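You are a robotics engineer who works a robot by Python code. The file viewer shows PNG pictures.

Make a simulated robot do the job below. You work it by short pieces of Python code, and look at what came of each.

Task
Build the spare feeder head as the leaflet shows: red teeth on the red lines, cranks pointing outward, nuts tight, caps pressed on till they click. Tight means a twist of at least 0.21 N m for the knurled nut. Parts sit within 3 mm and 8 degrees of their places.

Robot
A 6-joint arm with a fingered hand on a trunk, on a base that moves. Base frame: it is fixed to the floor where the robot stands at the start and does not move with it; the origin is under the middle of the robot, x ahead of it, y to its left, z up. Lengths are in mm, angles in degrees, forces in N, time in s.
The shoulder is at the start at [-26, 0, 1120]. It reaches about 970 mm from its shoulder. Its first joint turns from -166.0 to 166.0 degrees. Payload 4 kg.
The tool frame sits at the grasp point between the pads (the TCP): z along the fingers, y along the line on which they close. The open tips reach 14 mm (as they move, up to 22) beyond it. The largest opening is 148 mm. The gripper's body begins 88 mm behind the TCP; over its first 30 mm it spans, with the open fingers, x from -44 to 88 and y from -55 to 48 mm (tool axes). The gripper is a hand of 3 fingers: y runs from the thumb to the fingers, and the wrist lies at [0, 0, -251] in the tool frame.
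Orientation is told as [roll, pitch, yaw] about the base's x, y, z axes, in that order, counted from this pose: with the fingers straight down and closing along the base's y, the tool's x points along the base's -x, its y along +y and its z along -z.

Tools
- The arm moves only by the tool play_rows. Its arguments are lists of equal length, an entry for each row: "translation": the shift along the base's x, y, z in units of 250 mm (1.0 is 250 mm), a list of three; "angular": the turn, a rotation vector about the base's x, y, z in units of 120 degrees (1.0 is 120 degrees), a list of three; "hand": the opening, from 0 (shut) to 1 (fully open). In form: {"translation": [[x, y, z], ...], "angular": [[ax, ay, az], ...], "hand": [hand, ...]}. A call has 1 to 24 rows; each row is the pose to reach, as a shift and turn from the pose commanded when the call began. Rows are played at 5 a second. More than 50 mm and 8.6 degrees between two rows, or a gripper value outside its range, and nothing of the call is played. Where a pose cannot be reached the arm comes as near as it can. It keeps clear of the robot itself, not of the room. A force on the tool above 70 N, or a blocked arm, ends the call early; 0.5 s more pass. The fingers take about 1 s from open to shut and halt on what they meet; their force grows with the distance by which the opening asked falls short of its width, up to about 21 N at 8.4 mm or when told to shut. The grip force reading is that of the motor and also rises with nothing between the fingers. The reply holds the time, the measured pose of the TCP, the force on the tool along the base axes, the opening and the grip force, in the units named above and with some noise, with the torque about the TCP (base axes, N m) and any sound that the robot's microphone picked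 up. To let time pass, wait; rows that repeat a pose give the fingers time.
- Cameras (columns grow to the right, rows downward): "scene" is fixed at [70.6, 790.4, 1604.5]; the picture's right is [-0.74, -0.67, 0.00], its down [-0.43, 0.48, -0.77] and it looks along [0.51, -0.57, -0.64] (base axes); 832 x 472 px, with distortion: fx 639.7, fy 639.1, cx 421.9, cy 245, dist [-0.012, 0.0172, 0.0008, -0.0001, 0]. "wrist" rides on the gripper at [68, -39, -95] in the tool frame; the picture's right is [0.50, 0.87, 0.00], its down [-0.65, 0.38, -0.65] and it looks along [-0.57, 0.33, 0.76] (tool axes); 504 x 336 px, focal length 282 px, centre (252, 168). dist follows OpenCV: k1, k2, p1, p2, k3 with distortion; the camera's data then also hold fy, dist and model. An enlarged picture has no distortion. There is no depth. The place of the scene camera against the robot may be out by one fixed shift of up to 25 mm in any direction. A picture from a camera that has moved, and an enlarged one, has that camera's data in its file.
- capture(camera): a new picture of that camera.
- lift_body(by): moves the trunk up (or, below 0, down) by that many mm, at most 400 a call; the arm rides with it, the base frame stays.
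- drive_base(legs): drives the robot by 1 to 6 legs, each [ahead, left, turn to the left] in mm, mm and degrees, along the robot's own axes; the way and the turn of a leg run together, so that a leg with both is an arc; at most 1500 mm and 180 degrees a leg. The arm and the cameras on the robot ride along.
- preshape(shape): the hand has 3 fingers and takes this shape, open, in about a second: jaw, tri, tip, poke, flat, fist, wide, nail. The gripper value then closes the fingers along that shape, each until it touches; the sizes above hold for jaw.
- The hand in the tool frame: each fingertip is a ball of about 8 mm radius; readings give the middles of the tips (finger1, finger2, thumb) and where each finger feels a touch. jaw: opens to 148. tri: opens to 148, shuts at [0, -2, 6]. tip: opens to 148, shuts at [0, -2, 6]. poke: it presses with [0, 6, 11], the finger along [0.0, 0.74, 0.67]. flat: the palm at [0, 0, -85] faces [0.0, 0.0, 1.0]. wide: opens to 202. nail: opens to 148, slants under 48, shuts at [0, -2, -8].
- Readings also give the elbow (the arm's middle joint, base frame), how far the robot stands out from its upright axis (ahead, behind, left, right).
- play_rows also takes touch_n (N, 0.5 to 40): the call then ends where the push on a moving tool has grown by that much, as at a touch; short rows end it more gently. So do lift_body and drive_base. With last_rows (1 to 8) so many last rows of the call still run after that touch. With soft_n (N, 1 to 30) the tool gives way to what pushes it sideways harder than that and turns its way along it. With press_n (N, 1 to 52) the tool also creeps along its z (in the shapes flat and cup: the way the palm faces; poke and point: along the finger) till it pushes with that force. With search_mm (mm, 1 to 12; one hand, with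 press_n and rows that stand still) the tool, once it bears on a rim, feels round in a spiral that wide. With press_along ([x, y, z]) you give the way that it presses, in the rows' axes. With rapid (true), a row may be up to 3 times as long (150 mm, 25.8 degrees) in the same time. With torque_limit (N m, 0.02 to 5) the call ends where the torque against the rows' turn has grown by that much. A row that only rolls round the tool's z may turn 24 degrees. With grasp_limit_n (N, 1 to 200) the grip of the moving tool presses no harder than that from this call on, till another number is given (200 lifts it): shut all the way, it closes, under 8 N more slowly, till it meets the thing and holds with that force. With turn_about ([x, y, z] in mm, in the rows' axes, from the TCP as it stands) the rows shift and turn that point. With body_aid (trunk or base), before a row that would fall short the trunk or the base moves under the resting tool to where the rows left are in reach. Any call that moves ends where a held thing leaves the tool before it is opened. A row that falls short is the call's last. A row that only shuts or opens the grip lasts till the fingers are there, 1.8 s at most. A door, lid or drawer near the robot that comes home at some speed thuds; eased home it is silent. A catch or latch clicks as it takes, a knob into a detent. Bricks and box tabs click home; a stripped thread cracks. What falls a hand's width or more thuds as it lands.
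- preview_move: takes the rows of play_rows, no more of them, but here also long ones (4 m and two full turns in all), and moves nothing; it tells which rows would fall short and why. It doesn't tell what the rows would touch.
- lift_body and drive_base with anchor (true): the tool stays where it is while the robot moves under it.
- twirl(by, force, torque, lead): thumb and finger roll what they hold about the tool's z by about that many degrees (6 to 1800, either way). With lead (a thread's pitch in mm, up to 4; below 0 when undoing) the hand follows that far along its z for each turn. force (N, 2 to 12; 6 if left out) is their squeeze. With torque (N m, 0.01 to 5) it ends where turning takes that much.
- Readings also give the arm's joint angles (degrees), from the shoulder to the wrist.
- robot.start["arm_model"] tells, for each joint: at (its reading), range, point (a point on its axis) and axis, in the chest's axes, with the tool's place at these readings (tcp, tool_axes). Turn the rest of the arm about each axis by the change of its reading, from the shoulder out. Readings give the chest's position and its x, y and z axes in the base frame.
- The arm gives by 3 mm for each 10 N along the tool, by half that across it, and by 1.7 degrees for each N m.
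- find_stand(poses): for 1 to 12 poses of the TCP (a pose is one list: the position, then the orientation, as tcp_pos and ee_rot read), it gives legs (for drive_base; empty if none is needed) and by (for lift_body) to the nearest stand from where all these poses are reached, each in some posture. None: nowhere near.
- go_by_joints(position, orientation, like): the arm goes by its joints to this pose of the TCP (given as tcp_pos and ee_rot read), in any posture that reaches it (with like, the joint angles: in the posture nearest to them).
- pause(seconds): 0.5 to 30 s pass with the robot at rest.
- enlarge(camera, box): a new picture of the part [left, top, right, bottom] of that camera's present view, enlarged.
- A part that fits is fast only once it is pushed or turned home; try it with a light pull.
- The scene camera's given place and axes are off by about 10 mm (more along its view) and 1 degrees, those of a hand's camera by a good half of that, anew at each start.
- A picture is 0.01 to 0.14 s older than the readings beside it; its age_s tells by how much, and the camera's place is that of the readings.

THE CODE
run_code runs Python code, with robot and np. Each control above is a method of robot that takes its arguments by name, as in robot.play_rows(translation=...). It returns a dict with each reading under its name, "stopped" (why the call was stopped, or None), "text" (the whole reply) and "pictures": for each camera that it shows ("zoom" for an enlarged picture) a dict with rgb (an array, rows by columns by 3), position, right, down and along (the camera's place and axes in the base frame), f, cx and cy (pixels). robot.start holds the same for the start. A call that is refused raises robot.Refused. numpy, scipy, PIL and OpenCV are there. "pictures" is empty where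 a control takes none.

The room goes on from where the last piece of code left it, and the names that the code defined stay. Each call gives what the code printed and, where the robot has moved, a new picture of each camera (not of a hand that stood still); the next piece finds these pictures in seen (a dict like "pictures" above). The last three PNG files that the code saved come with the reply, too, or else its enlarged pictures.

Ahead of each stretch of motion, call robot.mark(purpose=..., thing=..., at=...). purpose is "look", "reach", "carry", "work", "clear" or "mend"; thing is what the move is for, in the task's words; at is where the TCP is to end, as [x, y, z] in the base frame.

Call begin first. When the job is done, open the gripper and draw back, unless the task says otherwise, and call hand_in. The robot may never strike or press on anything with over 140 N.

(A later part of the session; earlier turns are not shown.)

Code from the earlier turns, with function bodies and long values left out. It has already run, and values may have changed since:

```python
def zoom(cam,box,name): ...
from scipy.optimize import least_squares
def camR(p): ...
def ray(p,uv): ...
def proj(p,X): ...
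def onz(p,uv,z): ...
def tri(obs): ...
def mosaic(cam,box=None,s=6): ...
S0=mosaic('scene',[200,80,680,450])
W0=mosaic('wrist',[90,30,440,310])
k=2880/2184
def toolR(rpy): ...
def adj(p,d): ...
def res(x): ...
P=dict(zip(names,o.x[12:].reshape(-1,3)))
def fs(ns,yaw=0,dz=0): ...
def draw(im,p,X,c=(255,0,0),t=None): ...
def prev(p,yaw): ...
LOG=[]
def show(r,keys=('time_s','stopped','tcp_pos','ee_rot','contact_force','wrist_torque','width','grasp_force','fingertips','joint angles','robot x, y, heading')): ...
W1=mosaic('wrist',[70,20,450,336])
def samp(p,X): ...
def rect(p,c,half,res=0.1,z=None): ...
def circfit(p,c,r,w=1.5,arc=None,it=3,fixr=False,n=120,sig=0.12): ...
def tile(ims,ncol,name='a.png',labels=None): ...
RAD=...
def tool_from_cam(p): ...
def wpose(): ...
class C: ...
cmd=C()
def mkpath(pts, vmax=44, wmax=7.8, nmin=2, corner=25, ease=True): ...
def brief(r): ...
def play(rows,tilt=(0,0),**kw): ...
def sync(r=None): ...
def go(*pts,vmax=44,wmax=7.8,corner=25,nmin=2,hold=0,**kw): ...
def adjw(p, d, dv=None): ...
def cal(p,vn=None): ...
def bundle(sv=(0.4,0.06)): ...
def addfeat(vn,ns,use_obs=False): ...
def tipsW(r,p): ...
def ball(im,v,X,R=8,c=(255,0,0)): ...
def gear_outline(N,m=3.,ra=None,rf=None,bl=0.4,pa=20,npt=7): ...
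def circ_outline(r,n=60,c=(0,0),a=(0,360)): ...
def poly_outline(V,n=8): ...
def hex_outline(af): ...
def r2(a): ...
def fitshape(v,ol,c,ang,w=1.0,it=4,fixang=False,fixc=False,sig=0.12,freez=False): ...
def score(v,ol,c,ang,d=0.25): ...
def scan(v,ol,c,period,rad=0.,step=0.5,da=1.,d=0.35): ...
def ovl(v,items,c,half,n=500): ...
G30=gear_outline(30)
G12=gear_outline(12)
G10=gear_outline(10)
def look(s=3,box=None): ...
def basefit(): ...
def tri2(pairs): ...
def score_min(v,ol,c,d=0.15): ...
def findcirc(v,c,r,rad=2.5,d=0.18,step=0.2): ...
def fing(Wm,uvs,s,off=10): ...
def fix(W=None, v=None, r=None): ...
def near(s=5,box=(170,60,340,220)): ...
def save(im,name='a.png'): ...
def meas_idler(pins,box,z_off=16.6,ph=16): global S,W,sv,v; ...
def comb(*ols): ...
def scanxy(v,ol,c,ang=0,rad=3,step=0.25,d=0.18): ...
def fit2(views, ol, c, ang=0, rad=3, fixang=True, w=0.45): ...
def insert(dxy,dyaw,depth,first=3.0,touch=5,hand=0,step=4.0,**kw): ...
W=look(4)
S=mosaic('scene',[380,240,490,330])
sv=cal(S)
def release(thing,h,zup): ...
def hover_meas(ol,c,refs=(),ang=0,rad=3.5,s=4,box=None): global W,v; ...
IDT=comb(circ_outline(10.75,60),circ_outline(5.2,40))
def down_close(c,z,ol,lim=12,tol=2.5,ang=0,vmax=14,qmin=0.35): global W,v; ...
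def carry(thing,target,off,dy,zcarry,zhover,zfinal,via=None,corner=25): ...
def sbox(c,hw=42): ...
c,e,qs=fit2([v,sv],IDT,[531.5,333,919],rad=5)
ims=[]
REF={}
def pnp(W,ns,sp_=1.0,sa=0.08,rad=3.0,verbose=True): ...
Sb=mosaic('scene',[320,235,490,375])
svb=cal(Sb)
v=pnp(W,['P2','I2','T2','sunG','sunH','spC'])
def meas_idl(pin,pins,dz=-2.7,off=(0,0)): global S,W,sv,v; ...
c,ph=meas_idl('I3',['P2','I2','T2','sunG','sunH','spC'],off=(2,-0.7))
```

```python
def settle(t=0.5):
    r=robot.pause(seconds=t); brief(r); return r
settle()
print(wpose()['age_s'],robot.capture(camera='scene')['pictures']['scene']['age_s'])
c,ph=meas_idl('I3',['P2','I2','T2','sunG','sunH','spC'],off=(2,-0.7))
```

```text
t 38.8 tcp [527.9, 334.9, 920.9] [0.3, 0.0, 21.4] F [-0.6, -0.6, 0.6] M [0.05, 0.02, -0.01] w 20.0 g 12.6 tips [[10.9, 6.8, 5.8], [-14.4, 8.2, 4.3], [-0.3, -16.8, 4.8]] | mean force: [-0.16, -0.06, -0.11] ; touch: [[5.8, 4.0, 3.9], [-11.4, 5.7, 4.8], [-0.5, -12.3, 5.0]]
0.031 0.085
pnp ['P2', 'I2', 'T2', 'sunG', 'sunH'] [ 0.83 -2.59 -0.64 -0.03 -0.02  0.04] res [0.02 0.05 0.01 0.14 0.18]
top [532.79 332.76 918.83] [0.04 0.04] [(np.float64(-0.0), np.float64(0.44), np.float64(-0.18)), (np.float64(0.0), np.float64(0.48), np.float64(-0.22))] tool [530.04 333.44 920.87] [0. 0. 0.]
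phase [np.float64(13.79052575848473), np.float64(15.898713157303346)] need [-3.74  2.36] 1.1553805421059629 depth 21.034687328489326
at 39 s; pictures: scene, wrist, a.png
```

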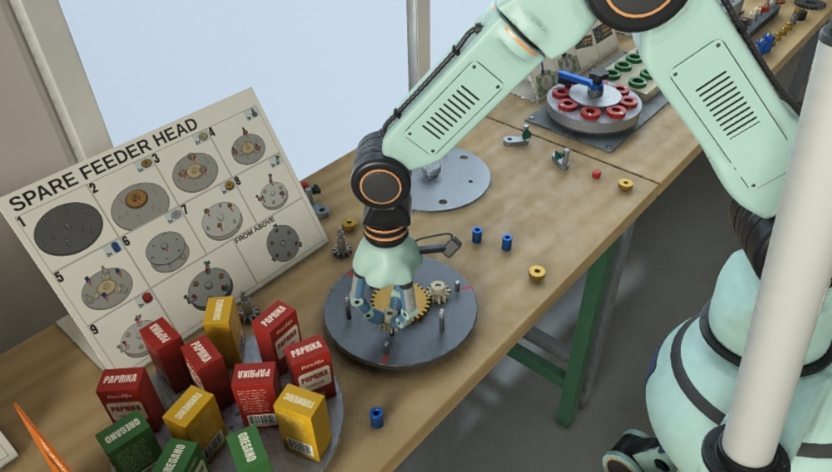

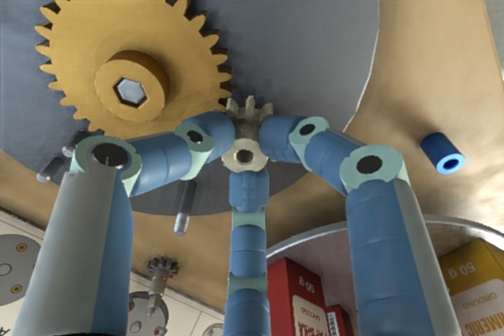

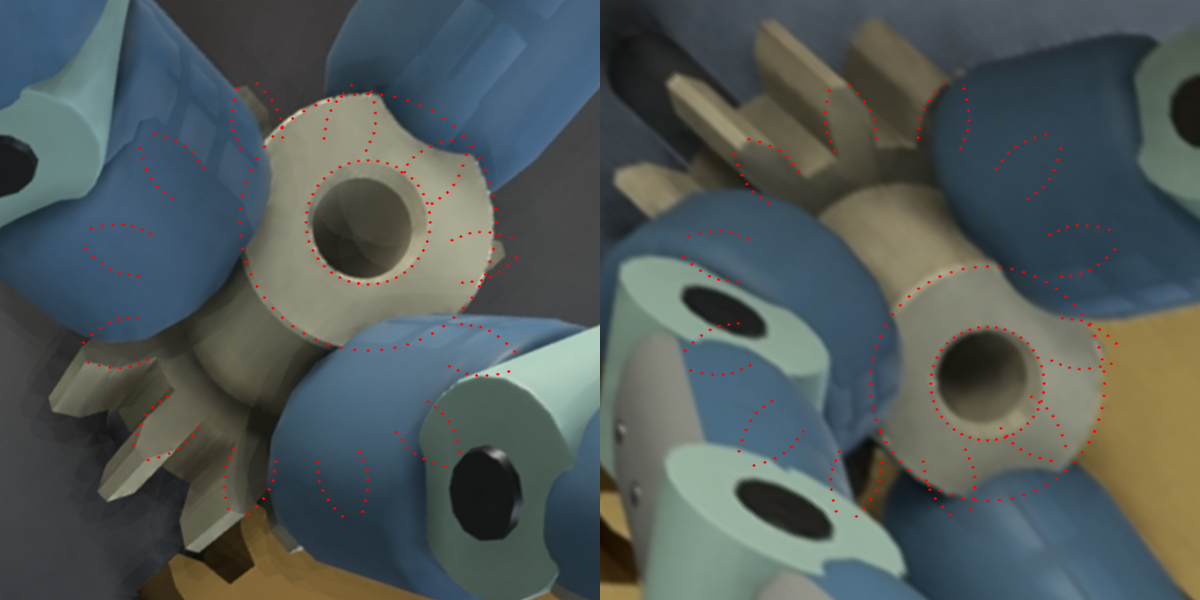

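```python
def insert(dxy,dyaw,depth,gap=2.0,touch=5,hand=0,step=4.0,**kw):
    p0=cmd.p+[dxy[0],dxy[1],0]; yw=cmd.yaw+dyaw
    ds=[0,gap*0.6]+list(np.linspace(gap+1.5,depth,max(2,int(np.ceil((depth-gap-1.5)/step))+1)))
    z0=LOG[-1]['tcp_pos'][2]
    r=play([(p0[0],p0[1],p0[2]-d,yw,hand) for d in ds],touch_n=touch,**kw); print('went down',round(z0-r['tcp_pos'][2],1)); return r
r=insert((-3.4,2.0),0.3,25)
W=look(4); v=pnp(W,['P2','I2','T2','sunG','sunH']); S=mosaic('scene',sbox([529,335,900])); sv=cal(S)
print(fit2([v,sv],IDT,[*P['I3'][:2],898])); save(S['rgb'])
```

```text
t 41.3 tcp [524.5, 337.1, 899.6] [0.2, -0.1, 21.4] F [-0.5, -0.7, 1.0] M [0.0, 0.02, 0.0] w 20.1 g 12.3 tips [[10.9, 6.8, 5.8], [-13.7, 7.4, 5.2], [-0.3, -16.8, 4.8]] | touch: [[6.7, 3.7, 5.2], [-10.9, 5.4, 5.2], [-0.4, -12.9, 5.0]] ; joints allow a turn about the tool's z of: [240.0, -100.0] ; stopped in row 9: the force on the tool changed by as much as was asked; the commanded pose now lies on the row's line, as far along as the tool got
went down 21.3
pnp ['P2', 'I2', 'T2', 'sunG', 'sunH'] [ 1.26 -1.67 -0.64 -0.08 -0.05  0.02] res [0.01 0.07 0.03 0.13 0.26]
(array([528.53, 335.33, 898.03]), array([0.08, 0.08]), [(np.float64(-0.0), np.float64(0.36), np.float64(-0.06)), (np.float64(-0.0), np.float64(0.49), np.float64(-0.14))])
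at 41 s; pictures: scene, wrist, a.png
```

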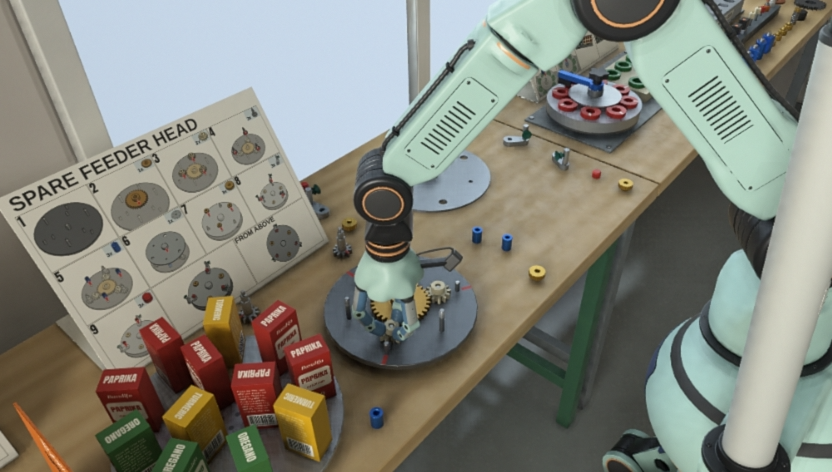

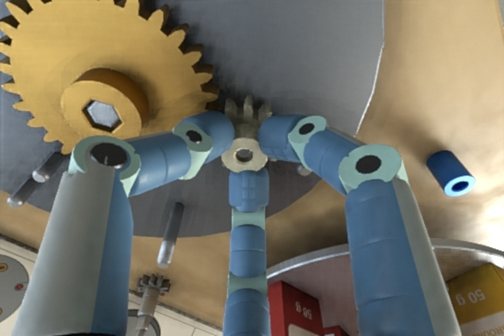

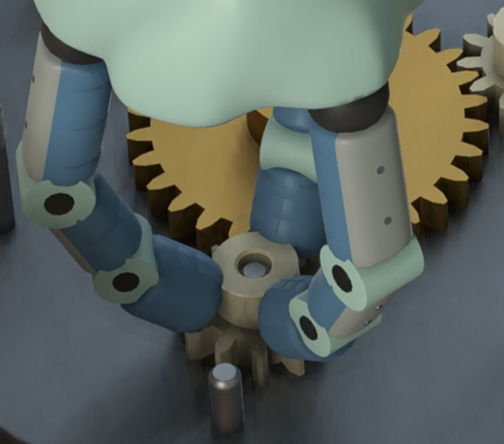

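```python
Wbox2=(W,v)
Sr=mosaic('scene',[560,0,832,472],s=3); svr=cal(Sr); im=Sr['rgb'].copy()
bx,by=150,48
for z in (700,800,850,900,1000):
    for x in (0,50,100,150,200): draw(im,svr,[bx+x,by,z],(255,0,0),f'{x},{z}')
for y in (-300,-200,-100,0,100,200,300,400): draw(im,svr,[408,y,850],(0,255,0),str(y))
save(im)
def ony(p,uv,y):
    o_,d=ray(p,uv); return o_+d*(y-o_[1])/d[1]
for uv in [(750,450),(778,300),(812,130)]:
    print(uv,[ony(svr,((uv[0]-560)*3,uv[1]*3),y) for y in (300,378)])
```

```text
Traceback (most recent call last):
  File "code46", line 3, in <module>
    Sr=mosaic('scene',[560,0,832,472],s=3); svr=cal(Sr); im=Sr['rgb'].copy()
  File "code7", line 35, in mosaic
    p=robot.enlarge(camera=cam,box=[float(x),float(y),float(x+tw),float(y+th)])['pictures']['zoom']
      ~~~~~~~~~~~~~^^^^^^^^^^^^^^^^^^^^^^^^^^^^^^^^^^^^^^^^^^^^^^^^^^^^^^^^^^^^
Refused: 837.3333333333333 is not a number from 0 to 832
at 41 s; pictures: none, as the robot has not moved
```

```python
Sr=mosaic('scene',[550,0,831,471],s=3); svr=cal(Sr); im=Sr['rgb'].copy()
bx,by=150,48
for z in (700,800,850,900,1000):
    for x in (0,50,100,150,200): draw(im,svr,[bx+x,by,z],(255,0,0),f'{x},{z}')
for y in (-300,-200,-100,0,100,200,300,400): draw(im,svr,[408,y,850],(0,255,0),str(y))
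save(im)
def ony(p,uv,y):
    o_,d=ray(p,uv); return o_+d*(y-o_[1])/d[1]
for uv in [(750,450),(778,300),(812,130)]:
    print(uv,[ony(svr,((uv[0]-550)*3,uv[1]*3),y) for y in (300,378)])
for uv in [(2090,472),(905,1680),(1095,90),(455,458),(583,738)]: print(uv,onz(cal(S0),np.array(uv)*k,850.5))
```

```text
(750, 450) [array([  54.91,  300.  , 1021.5 ]), array([  55.79,  378.  , 1114.94])]
(778, 300) [array([  91.73,  300.  , 1211.65]), array([  86.68,  378.  , 1274.45])]
(812, 130) [array([ 119.98,  300.  , 1364.99]), array([ 110.38,  378.  , 1403.08])]
(2090, 472) [ 415.52 -331.43  850.5 ]
(905, 1680) [400.33 458.68 850.5 ]
(1095, 90) [ 986.31 -318.97  850.5 ]
(455, 458) [980.25 137.84 850.5 ]
(583, 738) [788.42 233.22 850.5 ]
at 41 s; pictures: a.png
```

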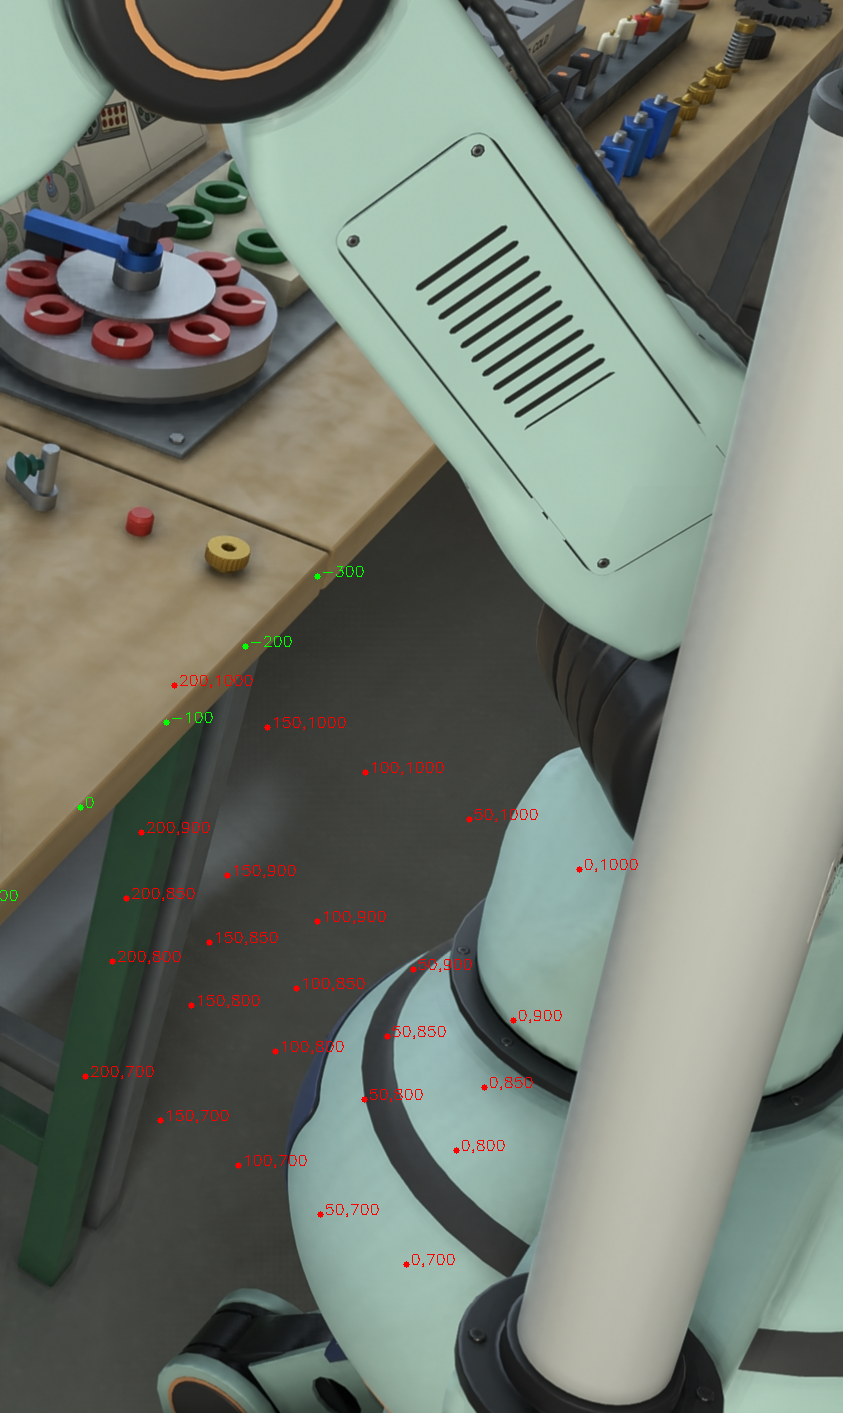

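```python
print('leg',[onz(cal(S0),np.array(uv)*k,0) for uv in [(1672,1590),(1620,1555),(1705,1545)]])
release('second cream gear',0.25,960)
s=P['idlC']; robot.mark(purpose='reach',thing='third cream gear',at=[s[0],s[1],875])
p=cmd.p.copy(); D=np.array([166.,-16.])
r=go((p[0],p[1],968,cmd.yaw,0.25),(s[0]-D[0],s[1]-D[1],968,-25,0.25),corner=25)
r=robot.drive_base(legs=[[D[0],D[1],0]]); LOG.append(r); print(r['text'])
fix(); print(cmd.p,cmd.yaw)
c,q,tp=hover_meas(IDT,s,[]); save(W['rgb'])
```

```text
leg [array([ 463.22, -275.93,    0.  ]), array([ 501.97, -276.4 ,    0.  ]), array([ 465.04, -318.52,    0.  ])]
t 42.6 tcp [524.2, 337.2, 900.1] [0.2, 0.0, 21.4] F [-0.9, 0.1, 2.4] M [-0.05, -0.03, 0.02] w 42.4 g 0.1 tips [[23.2, 13.7, 5.8], [-24.0, 14.3, 5.9], [-0.4, -30.8, 5.9]] | mean force: [0.01, 0.07, 1.45] ; touch: [-, -, [0.2, -34.1, 14.4]] ; joints allow a turn about the tool's z of: [240.0, -100.0]
t 46.8 tcp [755.6, -247.6, 967.8] [-0.1, -0.1, -25.0] F [0.3, -0.6, 0.3] M [0.01, 0.0, 0.0] w 35.8 g 0.2 tips [[23.2, 13.7, 5.8], [-23.2, 13.2, 6.0], [-0.6, -27.0, 6.2]] | joints allow a turn about the tool's z of: [260.0, -80.0]
time_s: 48.6
tcp_pos: [923.3, -263.8, 967.2]
ee_rot: [-0.1, -0.2, -24.8]
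contact_force: [0.8, 0.0, 0.0]
wrist_torque: [-0.02, 0.03, 0.01]
width: 35.8
grasp_force: 0.1
shape: jaw
fingertips: [[23.2, 13.7, 5.8], [-23.2, 13.2, 6.0], [-0.6, -27.0, 6.2]]
joint angles: [25.8, 56.4, 0.0, 38.4, 3.4, 77.9, -91.4]
elbow: [611.9, -111.4, 1252.7]
trunk travel left (down, up): [-270.0, 47.0]
robot x, y, heading: [317.5, 34.3, -0.1]
stands out: [675.0, 281.0, 352.0, 362.0]
chest position: [261.9, 32.5, 1123.7]
chest axes: [[0.9904, -0.0014, -0.1381], [0.0014, 1.0, 0.0001], [0.1381, -0.0003, 0.9904]]
[ 924.58 -263.95  967.2 ] -24.887142038047102
seen at [ 925.56 -261.6   872.28] q 0.61 map [ 922.49 -262.58  872.28] tool [ 925.47 -263.91  967.4 ] reading [923.3, -263.8, 967.2]
at 49 s; pictures: scene, wrist
```

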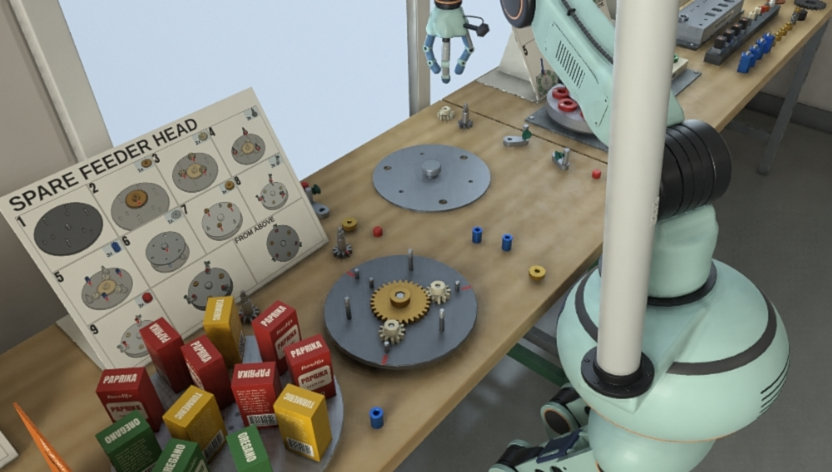

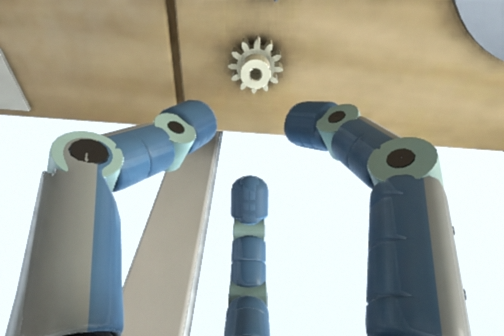

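```python
def vplane(p,uv):
    o_,d=ray(p,uv); return o_[:2],d[:2]/np.linalg.norm(d[:2])
def inter(a,b):
    t=np.linalg.solve(np.array([a[1],-b[1]]).T,b[0]-a[0]); return a[0]+t[0]*a[1]
s0=cal(S0)
for uw in [(222,135),(215,135),(178,140)]:
    print(uw,[inter(vplane(v,np.array(uw)*4),vplane(s0,np.array(us)*k)) for us in [(950,100),(985,100),(1048,60)]])
save(W['rgb'][:, 300:1500])
```

```text
(222, 135) [array([1071.4 , -294.25]), array([1041.97, -291.06]), array([ 991.04, -285.53])]
(215, 135) [array([1081.89, -305.43]), array([1050.83, -300.76]), array([ 997.29, -292.71])]
(178, 140) [array([1151.38, -379.55]), array([1108.97, -364.44]), array([1037.56, -338.99])]
at 49 s; pictures: a.png
```

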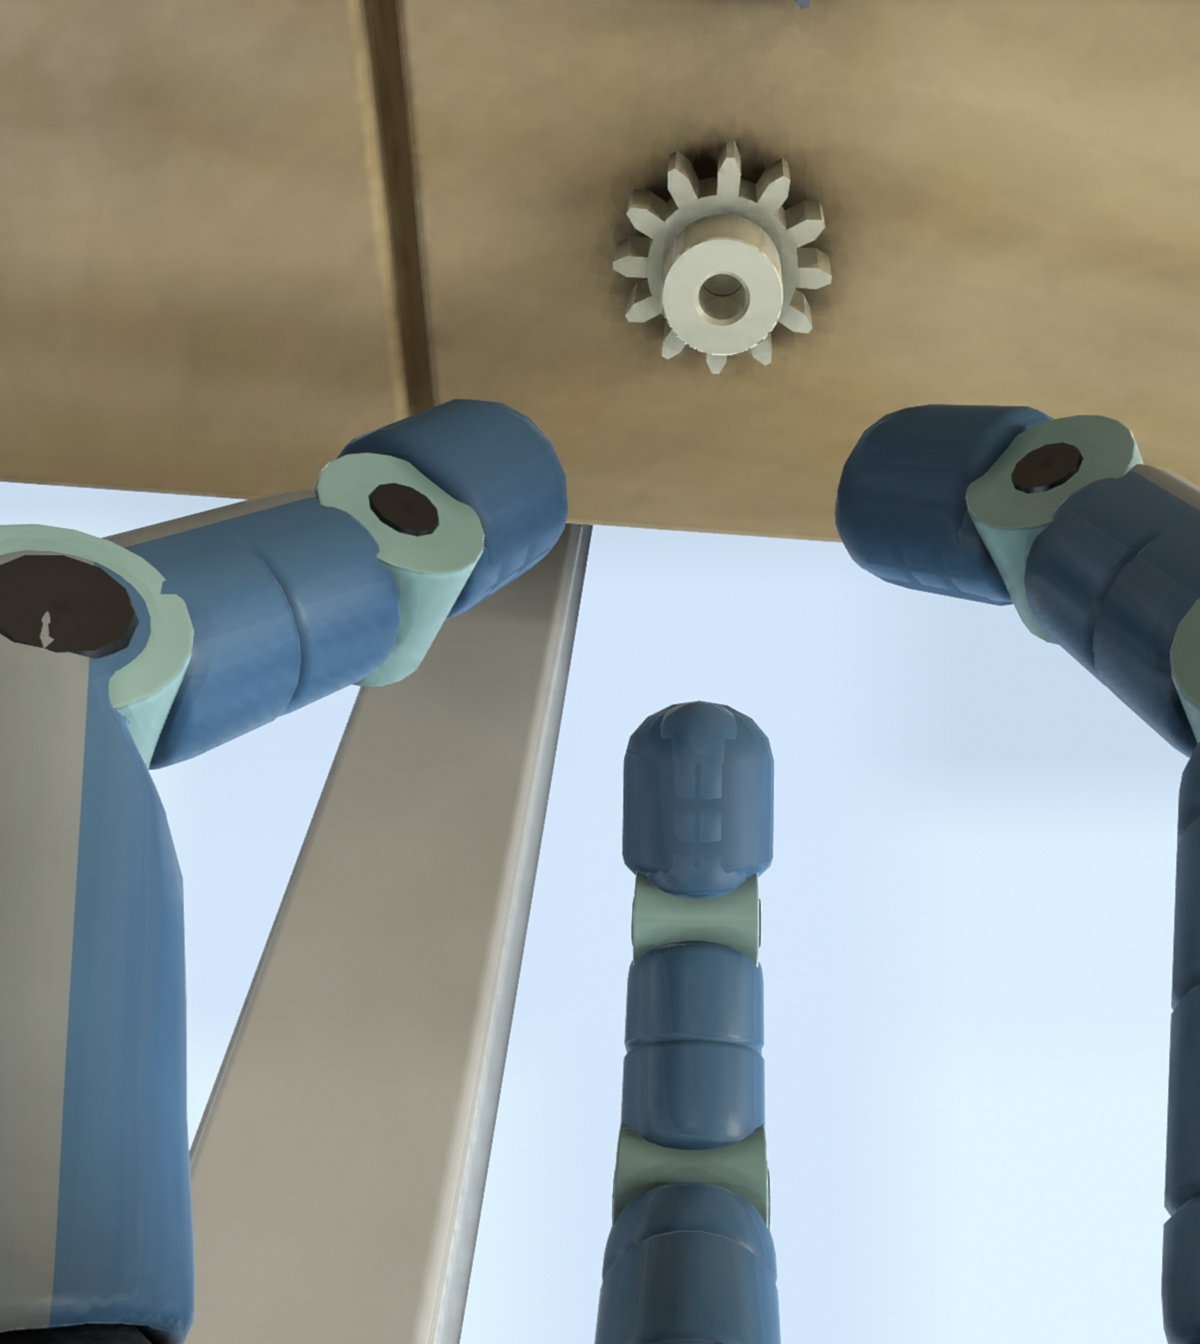

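```python
cmd.p=tp.copy()
r=go((c[0],c[1],896,cmd.yaw,0.25),vmax=35)
W=look(4); S=mosaic('scene',[405,60,490,145]); v=cal(W); sv=cal(S); tp=tool_from_cam(W)[0]
cc,_=scanxy(v,IDT,np.array([tp[0],tp[1],872.28]),0,4); f_=fitshape(v,IDT,cc,0,w=0.45,fixang=True,sig=0.08); print(tp,f_)
c2,a=scan(v,G12,f_[0]-[0,0,11.8],(-8,12),0.5,0.5,0.5); g_=fitshape(v,G12,c2,a,w=0.6,freez=True); print(g_)
c=f_[0]; save(W['rgb'])
```

```text
t 49.7 tcp [924.0, -262.3, 896.5] [-0.1, -0.2, -24.8] F [0.6, -0.2, -0.5] M [0.01, -0.03, 0.0] w 35.8 g 0.0 tips [[23.2, 13.7, 5.8], [-23.2, 13.2, 6.0], [-0.6, -27.0, 6.2]] | joints allow a turn about the tool's z of: [260.0, -80.0]
[ 925.23 -261.56  897.75] (array([ 924.88, -261.48,  872.28]), np.float64(-3.706506012553129e-11), np.float64(0.61), np.float64(-0.046665314271918584), np.float64(1.0000000620779226))
(array([ 924.72, -261.43,  860.48]), np.float64(2.0116110029345453), np.float64(0.7678571428571429), np.float64(-0.15257346623963303), np.float64(0.9947711299261557))
at 50 s; pictures: scene, wrist
```

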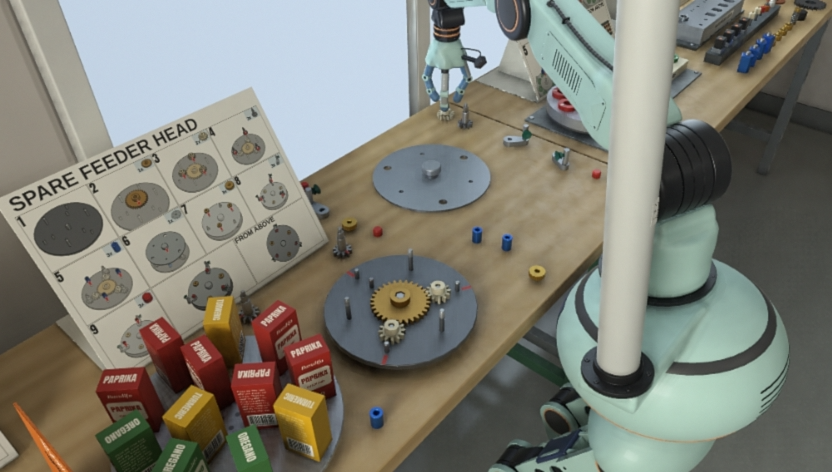

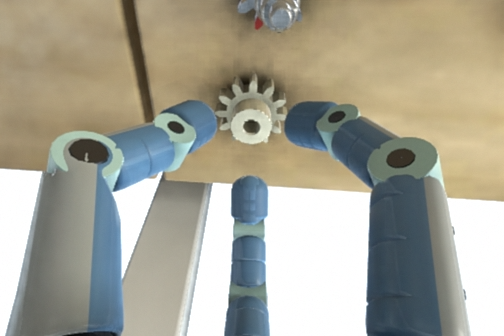

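```python
Wspa=(W,v)
cmd.p=tp.copy()
g=down_close(c,875.3,IDT)
if g is not None:
    c2,a=scan(v,G12,g[0]-[0,0,11.8],(-10,14),0.5,0.5,0.5); f_=fitshape(v,G12,c2,a,w=0.6); print(f_); save(ovl(v,[(G12,f_[0],f_[1]),(IDT,g[0],0)],f_[0],28,600))
```

```text
t 50.8 tcp [923.6, -261.3, 873.7] [-0.1, -0.2, -24.8] F [0.3, -0.2, -0.8] M [0.02, -0.03, 0.0] w 35.8 g 0.0 tips [[23.2, 13.7, 5.8], [-23.2, 13.2, 6.0], [-0.6, -27.0, 6.2]] | joints allow a turn about the tool's z of: [260.0, -80.0]
before closing: tool [ 925.54 -262.43  874.85] offset [-0.02 -0.17 -2.57] q 0.69
t 52.1 tcp [923.4, -261.3, 873.9] [-0.1, -0.2, -24.8] F [0.6, -0.1, 1.0] M [0.01, 0.02, 0.02] w 24.5 g 11.2 tips [[17.7, 11.0, 6.0], [-19.1, 11.4, 6.4], [-0.1, -20.1, 6.3]] | mean force: [-0.09, 0.04, 0.16] ; touch: [[16.6, 10.2, 15.3], [-19.6, 9.1, 14.8], [-0.1, -20.2, 14.7]] ; joints allow a turn about the tool's z of: [260.0, -80.0]
closed: tool [ 925.44 -262.44  874.95] [ -0.16  -0.3  -24.92] offset [ 0.6  -1.   -2.67] q 0.69
(array([ 925.86, -263.49,  860.48]), np.float64(1.9112800634898317), np.float64(0.38095238095238093), np.float64(-0.20620016920298553), np.float64(0.9999999692735579))
at 52 s; pictures: scene, wrist, a.png
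```

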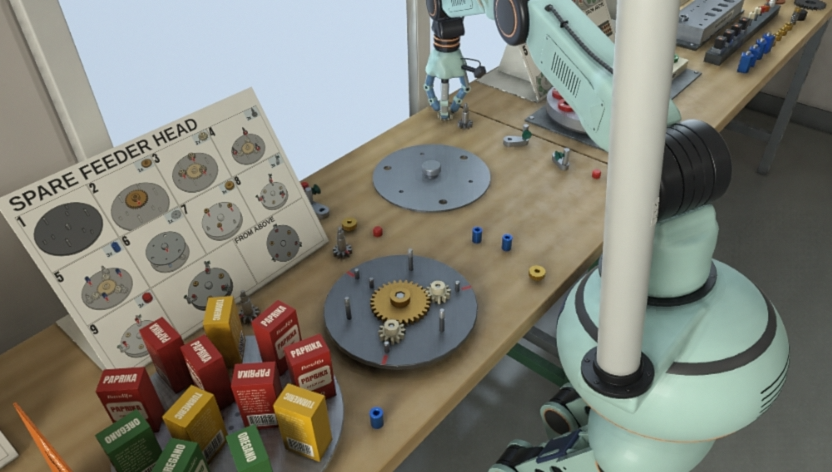

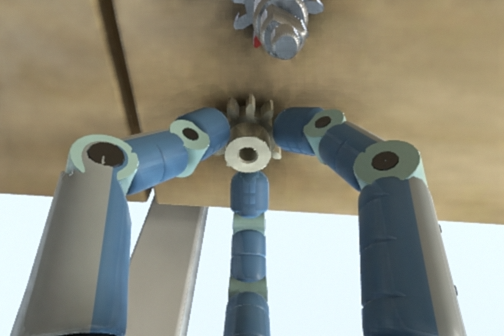

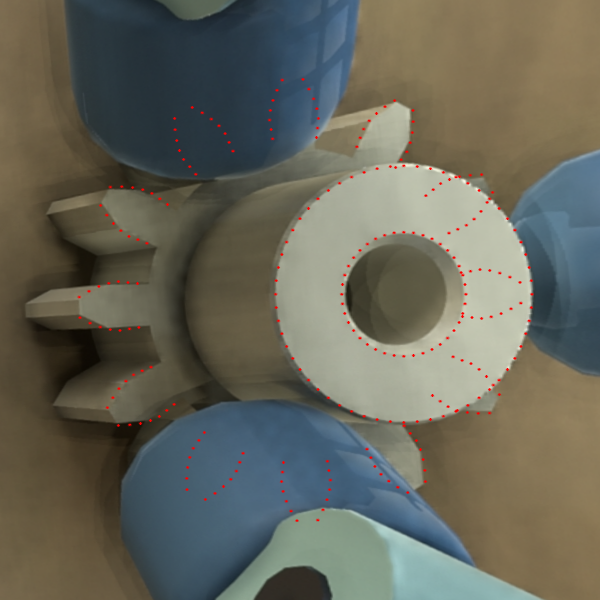

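```python
robot.mark(purpose='mend',thing='third cream gear',at=[925,-262,876])
p=cmd.p+[0,0,1.7]
r=play([(*cmd.p,cmd.yaw,0.21),(*p,cmd.yaw,0.21)])
r=play([(*p,cmd.yaw,0.0)],grasp_limit_n=12)
def inhand(ol,ztop,ang=0):
    global W,v
    W=near(); v=cal(W); tp,e=tool_from_cam(W); cc,_=scanxy(v,ol,np.array([tp[0],tp[1],ztop]),ang,4); f_=fitshape(v,ol,cc,ang,w=0.45,fixang=True,sig=0.08)
    print('closed: tool',tp,e,'offset',f_[0]-tp,'q',round(f_[2],2)); save(W['rgb']); return f_[0],tp,e
g=inhand(IDT,872.28)
c2,a=scan(v,G12,g[0]-[0,0,11.8],(-10,14),0.5,0.5,0.5); f_=fitshape(v,G12,c2,a,w=0.6); print(f_); save(ovl(v,[(G12,f_[0],f_[1]),(IDT,g[0],0)],f_[0],28,600))
```

```text
t 53.5 tcp [923.6, -262.9, 875.3] [-0.1, -0.2, -24.8] F [0.5, -0.3, -0.4] M [-0.01, 0.0, -0.02] w 30.8 g 0.1 tips [[20.1, 11.7, 5.9], [-20.0, 11.7, 6.4], [-0.1, -24.7, 6.2]] | joints allow a turn about the tool's z of: [260.0, -80.0]
t 54.6 tcp [923.6, -263.0, 875.5] [-0.1, -0.2, -24.8] F [0.3, -0.6, 0.0] M [-0.01, -0.01, 0.0] w 16.5 g 8.4 tips [[12.6, 6.6, 6.0], [-13.9, 8.0, 6.3], [0.4, -16.1, 6.0]] | mean force: [-0.17, 0.14, 0.18] ; touch: [[8.0, 5.0, 6.6], [-10.3, 3.7, 6.3], [-1.7, -11.6, 6.3]] ; joints allow a turn about the tool's z of: [260.0, -80.0]
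closed: tool [ 924.14 -261.76  875.28] [ -0.05  -0.18 -24.98] offset [-0.65 -1.12 -3.  ] q 0.44
(array([ 923.  , -262.76,  860.48]), np.float64(1.3062592966726696), np.float64(0.23214285714285715), np.float64(-0.08443098497922676), np.float64(1.000000003795493))
at 55 s; pictures: scene, wrist, a.png
```

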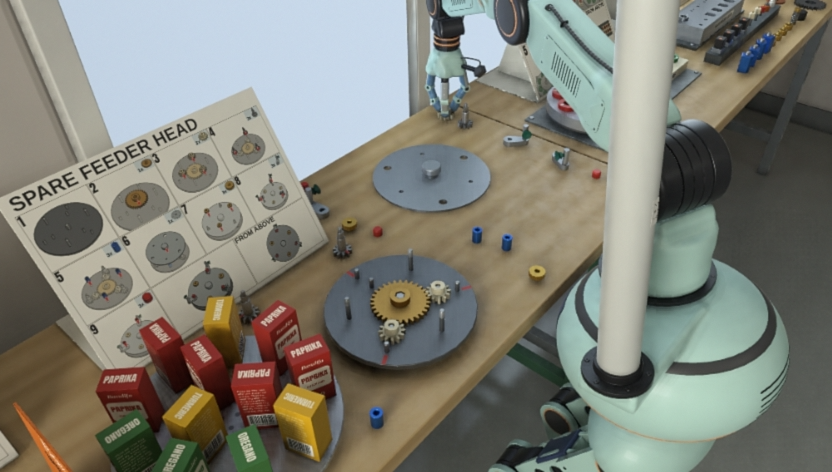

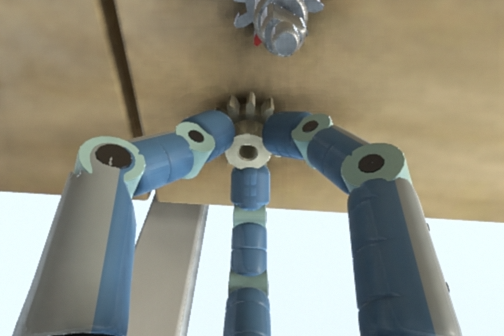

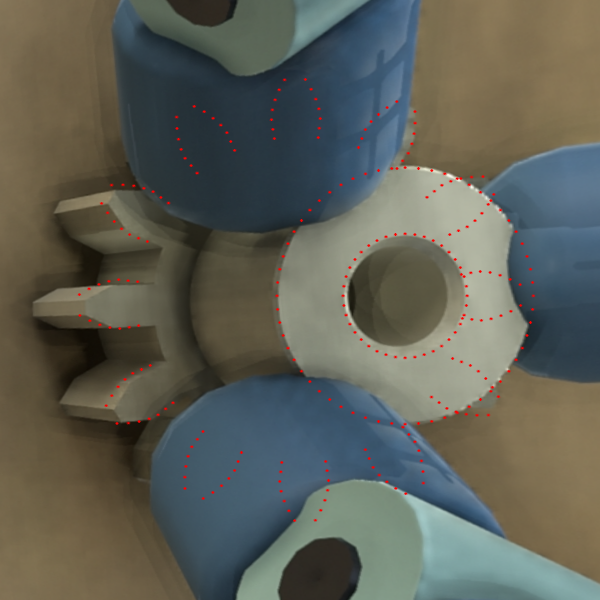

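```python
def carry(thing,target,off,dy,zcarry,zhover,zfinal,via=None,corner=25,hold=2):
    y0=cmd.yaw; yw=y0+dy; t=np.array(target[:2])-r2(dy)@np.array(off[:2]); p=cmd.p.copy()
    robot.mark(purpose='carry',thing=thing,at=[float(t[0]),float(t[1]),float(zfinal)])
    pts=[(p[0],p[1],zcarry,y0+np.clip(dy,-6,6)*0.5,0)]+(via or [])+[(t[0],t[1],max(zcarry,zhover),yw,0)]
    if zhover<zcarry: pts.append((t[0],t[1],zhover,yw,0))
    return go(*pts,corner=corner,hold=hold)
fix(W)
r=carry('third cream gear',P['I2'],g[0]-g[1],44.2,957,924.5,901)
c,ph=meas_idl('I2',['P2','P3','T2','T1','sunG','sunH'],dz=-3)
```

```text
t 58.9 tcp [624.4, 281.2, 924.5] [0.0, -0.4, 19.5] F [0.1, 0.9, 0.9] M [0.0, 0.0, 0.03] w 17.5 g 8.5 tips [[13.4, 6.3, 4.9], [-14.2, 7.0, 6.0], [0.4, -16.1, 6.0]] | mean force: [-0.08, -0.29, -0.42] ; touch: [[8.3, 3.8, 4.4], [-10.2, 4.1, 6.4], [-0.5, -12.2, 5.7]] ; joints allow a turn about the tool's z of: [230.0, -110.0]
pnp ['sunG', 'sunH'] [-0.8  -1.88 -1.52 -0.01  0.01  0.01] res [0.09 0.12]
top [626.22 279.26 920.8 ] [0.14 0.14] [(np.float64(-0.0), np.float64(0.34), np.float64(-0.25)), (np.float64(0.0), np.float64(0.32), np.float64(-0.21))] tool [625.4  280.66 923.04] [0. 0. 0.]
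phase [np.float64(13.440150880909988), np.float64(15.394882840052293)] need [-1.62  2.86] 1.5824831395188603 depth 23.00282955052728
at 59 s; pictures: scene, wrist, a.png
```

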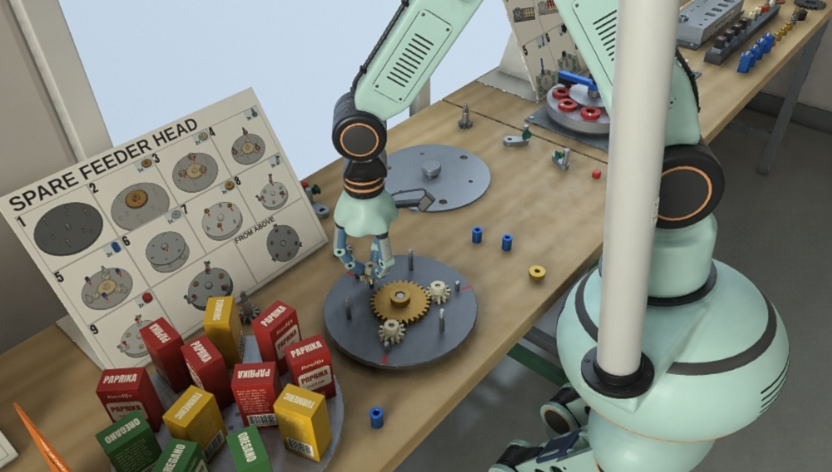

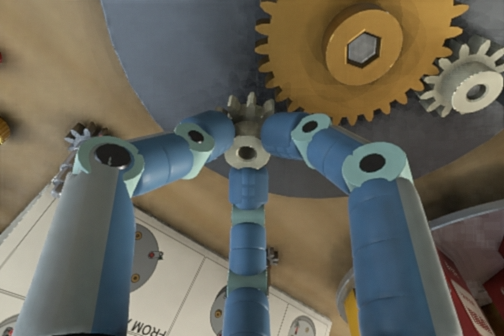

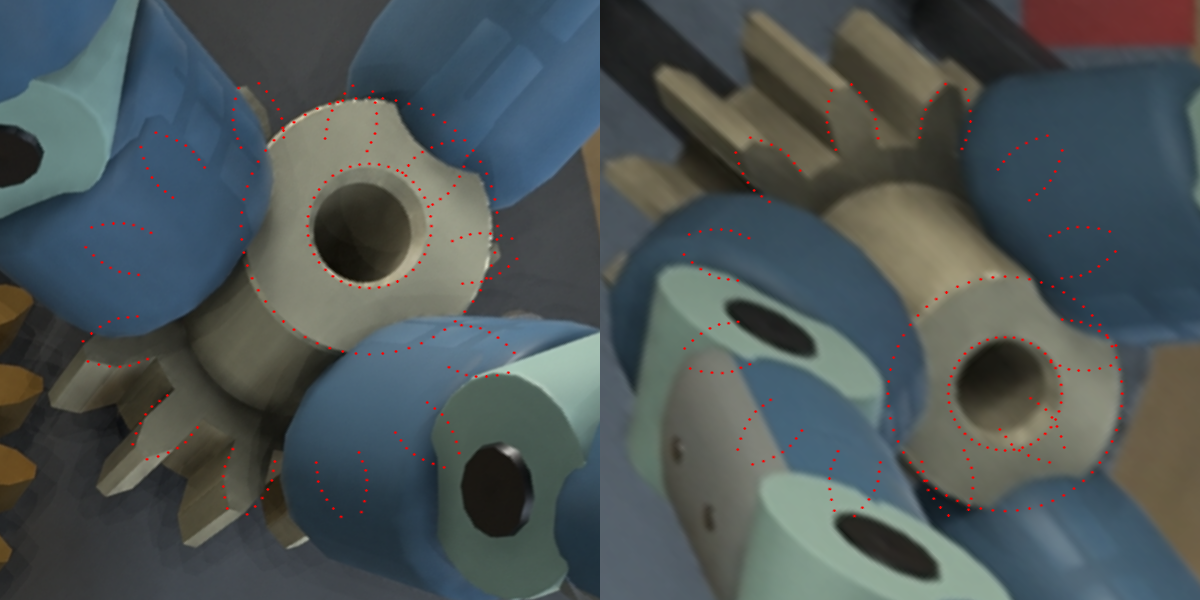

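```python
Wlf=(W,v)
r=insert((-1.5,2.7),1.2,27,gap=4)
REF['idl3']=(IDT,np.array([*P['I3'][:2],897.85]),0); REF['idl1']=(IDT,np.array([*P['I1'][:2],897.85]),0)
W=look(4); v=pnp(W,['sunG','sunH','idl3','T2']); S=mosaic('scene',sbox([625,282,900])); sv=cal(S)
print(fit2([v,sv],IDT,[*P['I2'][:2],898])); save(S['rgb'])
ims=[]
for n,vs in (('spinA',[cal(S0),cal(W0,'W0'),cal(W1,'W1')]),('spinB',[cal(S0),cal(W0,'W0'),cal(W1,'W1')]),('spinC',[cal(S0),Wbox2[1],cal(W0,'W0')])):
    out=[]
    for vv in vs:
        c2,a=scan(vv,G10,np.array([*P[n][:2],860.5]),36,1.5,0.5,1.5); f_=fitshape(vv,G10,c2,a,w=0.7); print(n,f_[:3]); out.append((vv,f_[0])); ims.append(ovl(vv,[(G10,f_[0],f_[1])],f_[0],24,400))
    print(n,tri2(out),P[n])
tile(ims,3,'b.png')
```

```text
t 61.4 tcp [620.6, 285.6, 901.1] [-0.2, -0.4, 20.4] F [2.5, -2.8, 2.1] M [-0.01, -0.02, -0.01] w 17.6 g 12.3 tips [[12.2, 6.4, 5.1], [-14.2, 7.0, 6.0], [0.0, -17.6, 6.2]] | touch: [[8.6, 4.4, 5.1], [-9.4, 2.7, 5.7], [-1.9, -13.1, 5.2]] ; joints allow a turn about the tool's z of: [230.0, -110.0] ; stopped in row 9: the force on the tool changed by as much as was asked; the commanded pose now lies on the row's line, as far along as the tool got
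went down 23.4
pnp ['sunH'] [ 0.26 -1.91 -0.63 -0.01 -0.   -0.  ] res [0.01]
(array([624.21, 282.34, 897.74]), array([0.2, 0.2]), [(np.float64(-0.0), np.float64(0.34), np.float64(-0.12)), (np.float64(-0.0), np.float64(0.5), np.float64(-0.13))])
spinA (array([ 861.17, -258.9 ,  860.5 ]), np.float64(16.49634521697836), np.float64(0.6928571428571428))
spinA (array([ 861.  , -258.98,  860.5 ]), np.float64(16.170112606289845), np.float64(0.6071428571428571))
spinA (array([ 861.05, -258.89,  860.5 ]), np.float64(16.28763829091425), np.float64(0.5714285714285714))
spinA (array([ 861.17, -258.94,  860.42]), [np.float64(0.059449625955484704), np.float64(0.048695211077016506), np.float64(0.051018376981271145)]) [ 860.62 -258.8   907.05]
spinB (array([746.  , 236.63, 860.5 ]), np.float64(1.0328101780446168), np.float64(0.6571428571428571))
spinB (array([746.35, 236.76, 860.5 ]), np.float64(0.7911828731987691), np.float64(0.6))
spinB (array([746.36, 236.85, 860.5 ]), np.float64(0.9661924076244327), np.float64(0.5928571428571429))
spinB (array([746.14, 236.62, 860.6 ]), [np.float64(0.17337887662783447), np.float64(0.06730922968657678), np.float64(0.11509317298705894)]) [745.91 236.44 907.05]
spinC (array([745.54, 441.82, 860.5 ]), np.float64(10.611304514907662), np.float64(0.6285714285714286))
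spinC (array([745.03, 441.01, 860.5 ]), np.float64(10.551283691791484), np.float64(0.5714285714285714))
spinC (array([745.97, 442.49, 860.5 ]), np.float64(10.417197824132455), np.float64(0.5928571428571429))
spinC (array([745.62, 441.7 , 860.48]), [np.float64(0.09721111705270406), np.float64(0.43158677756471847), np.float64(0.4170234804580415)]) [746.3  441.71 907.05]
at 61 s; pictures: scene, wrist, a.png, b.png
```

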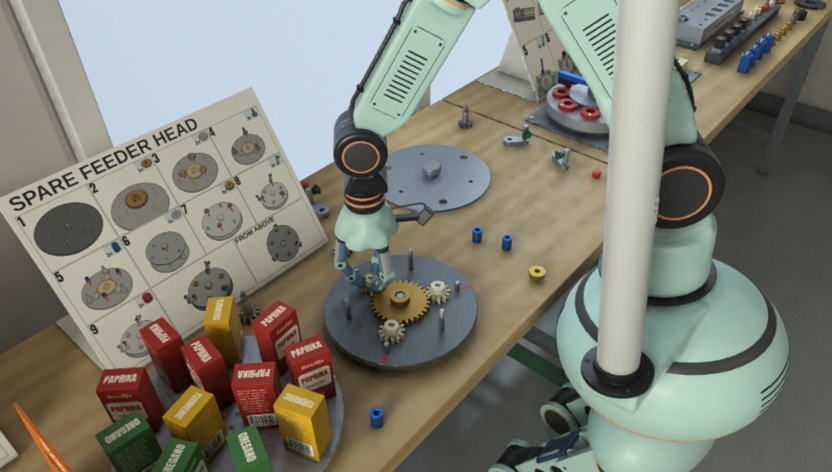

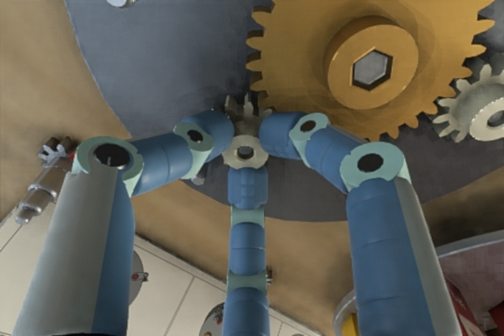

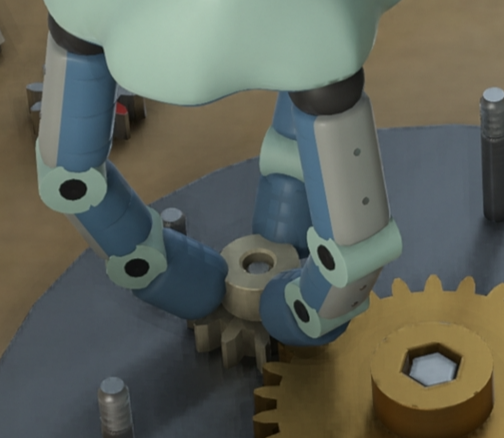

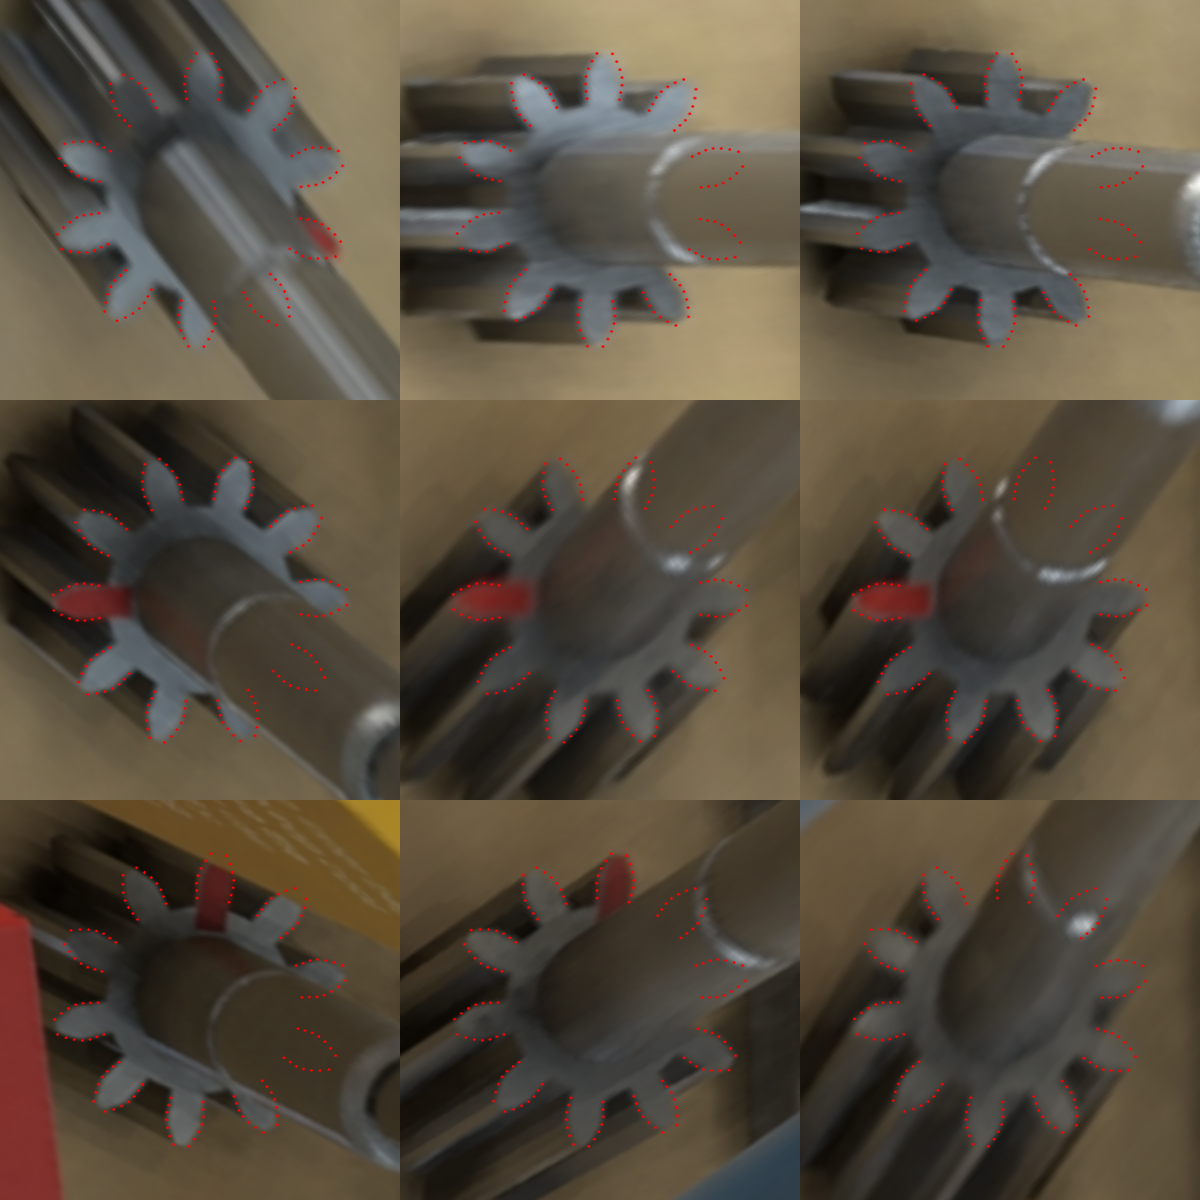

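```python
save(Wbox2[0]['rgb'][700:,:],'a.png'); save(Wlf[0]['rgb'][600:,:],'b.png')
Sx=mosaic('scene',[0,80,370,471],s=4); save(Sx['rgb'],'c.png')
```

```text
at 61 s; pictures: c.png
```

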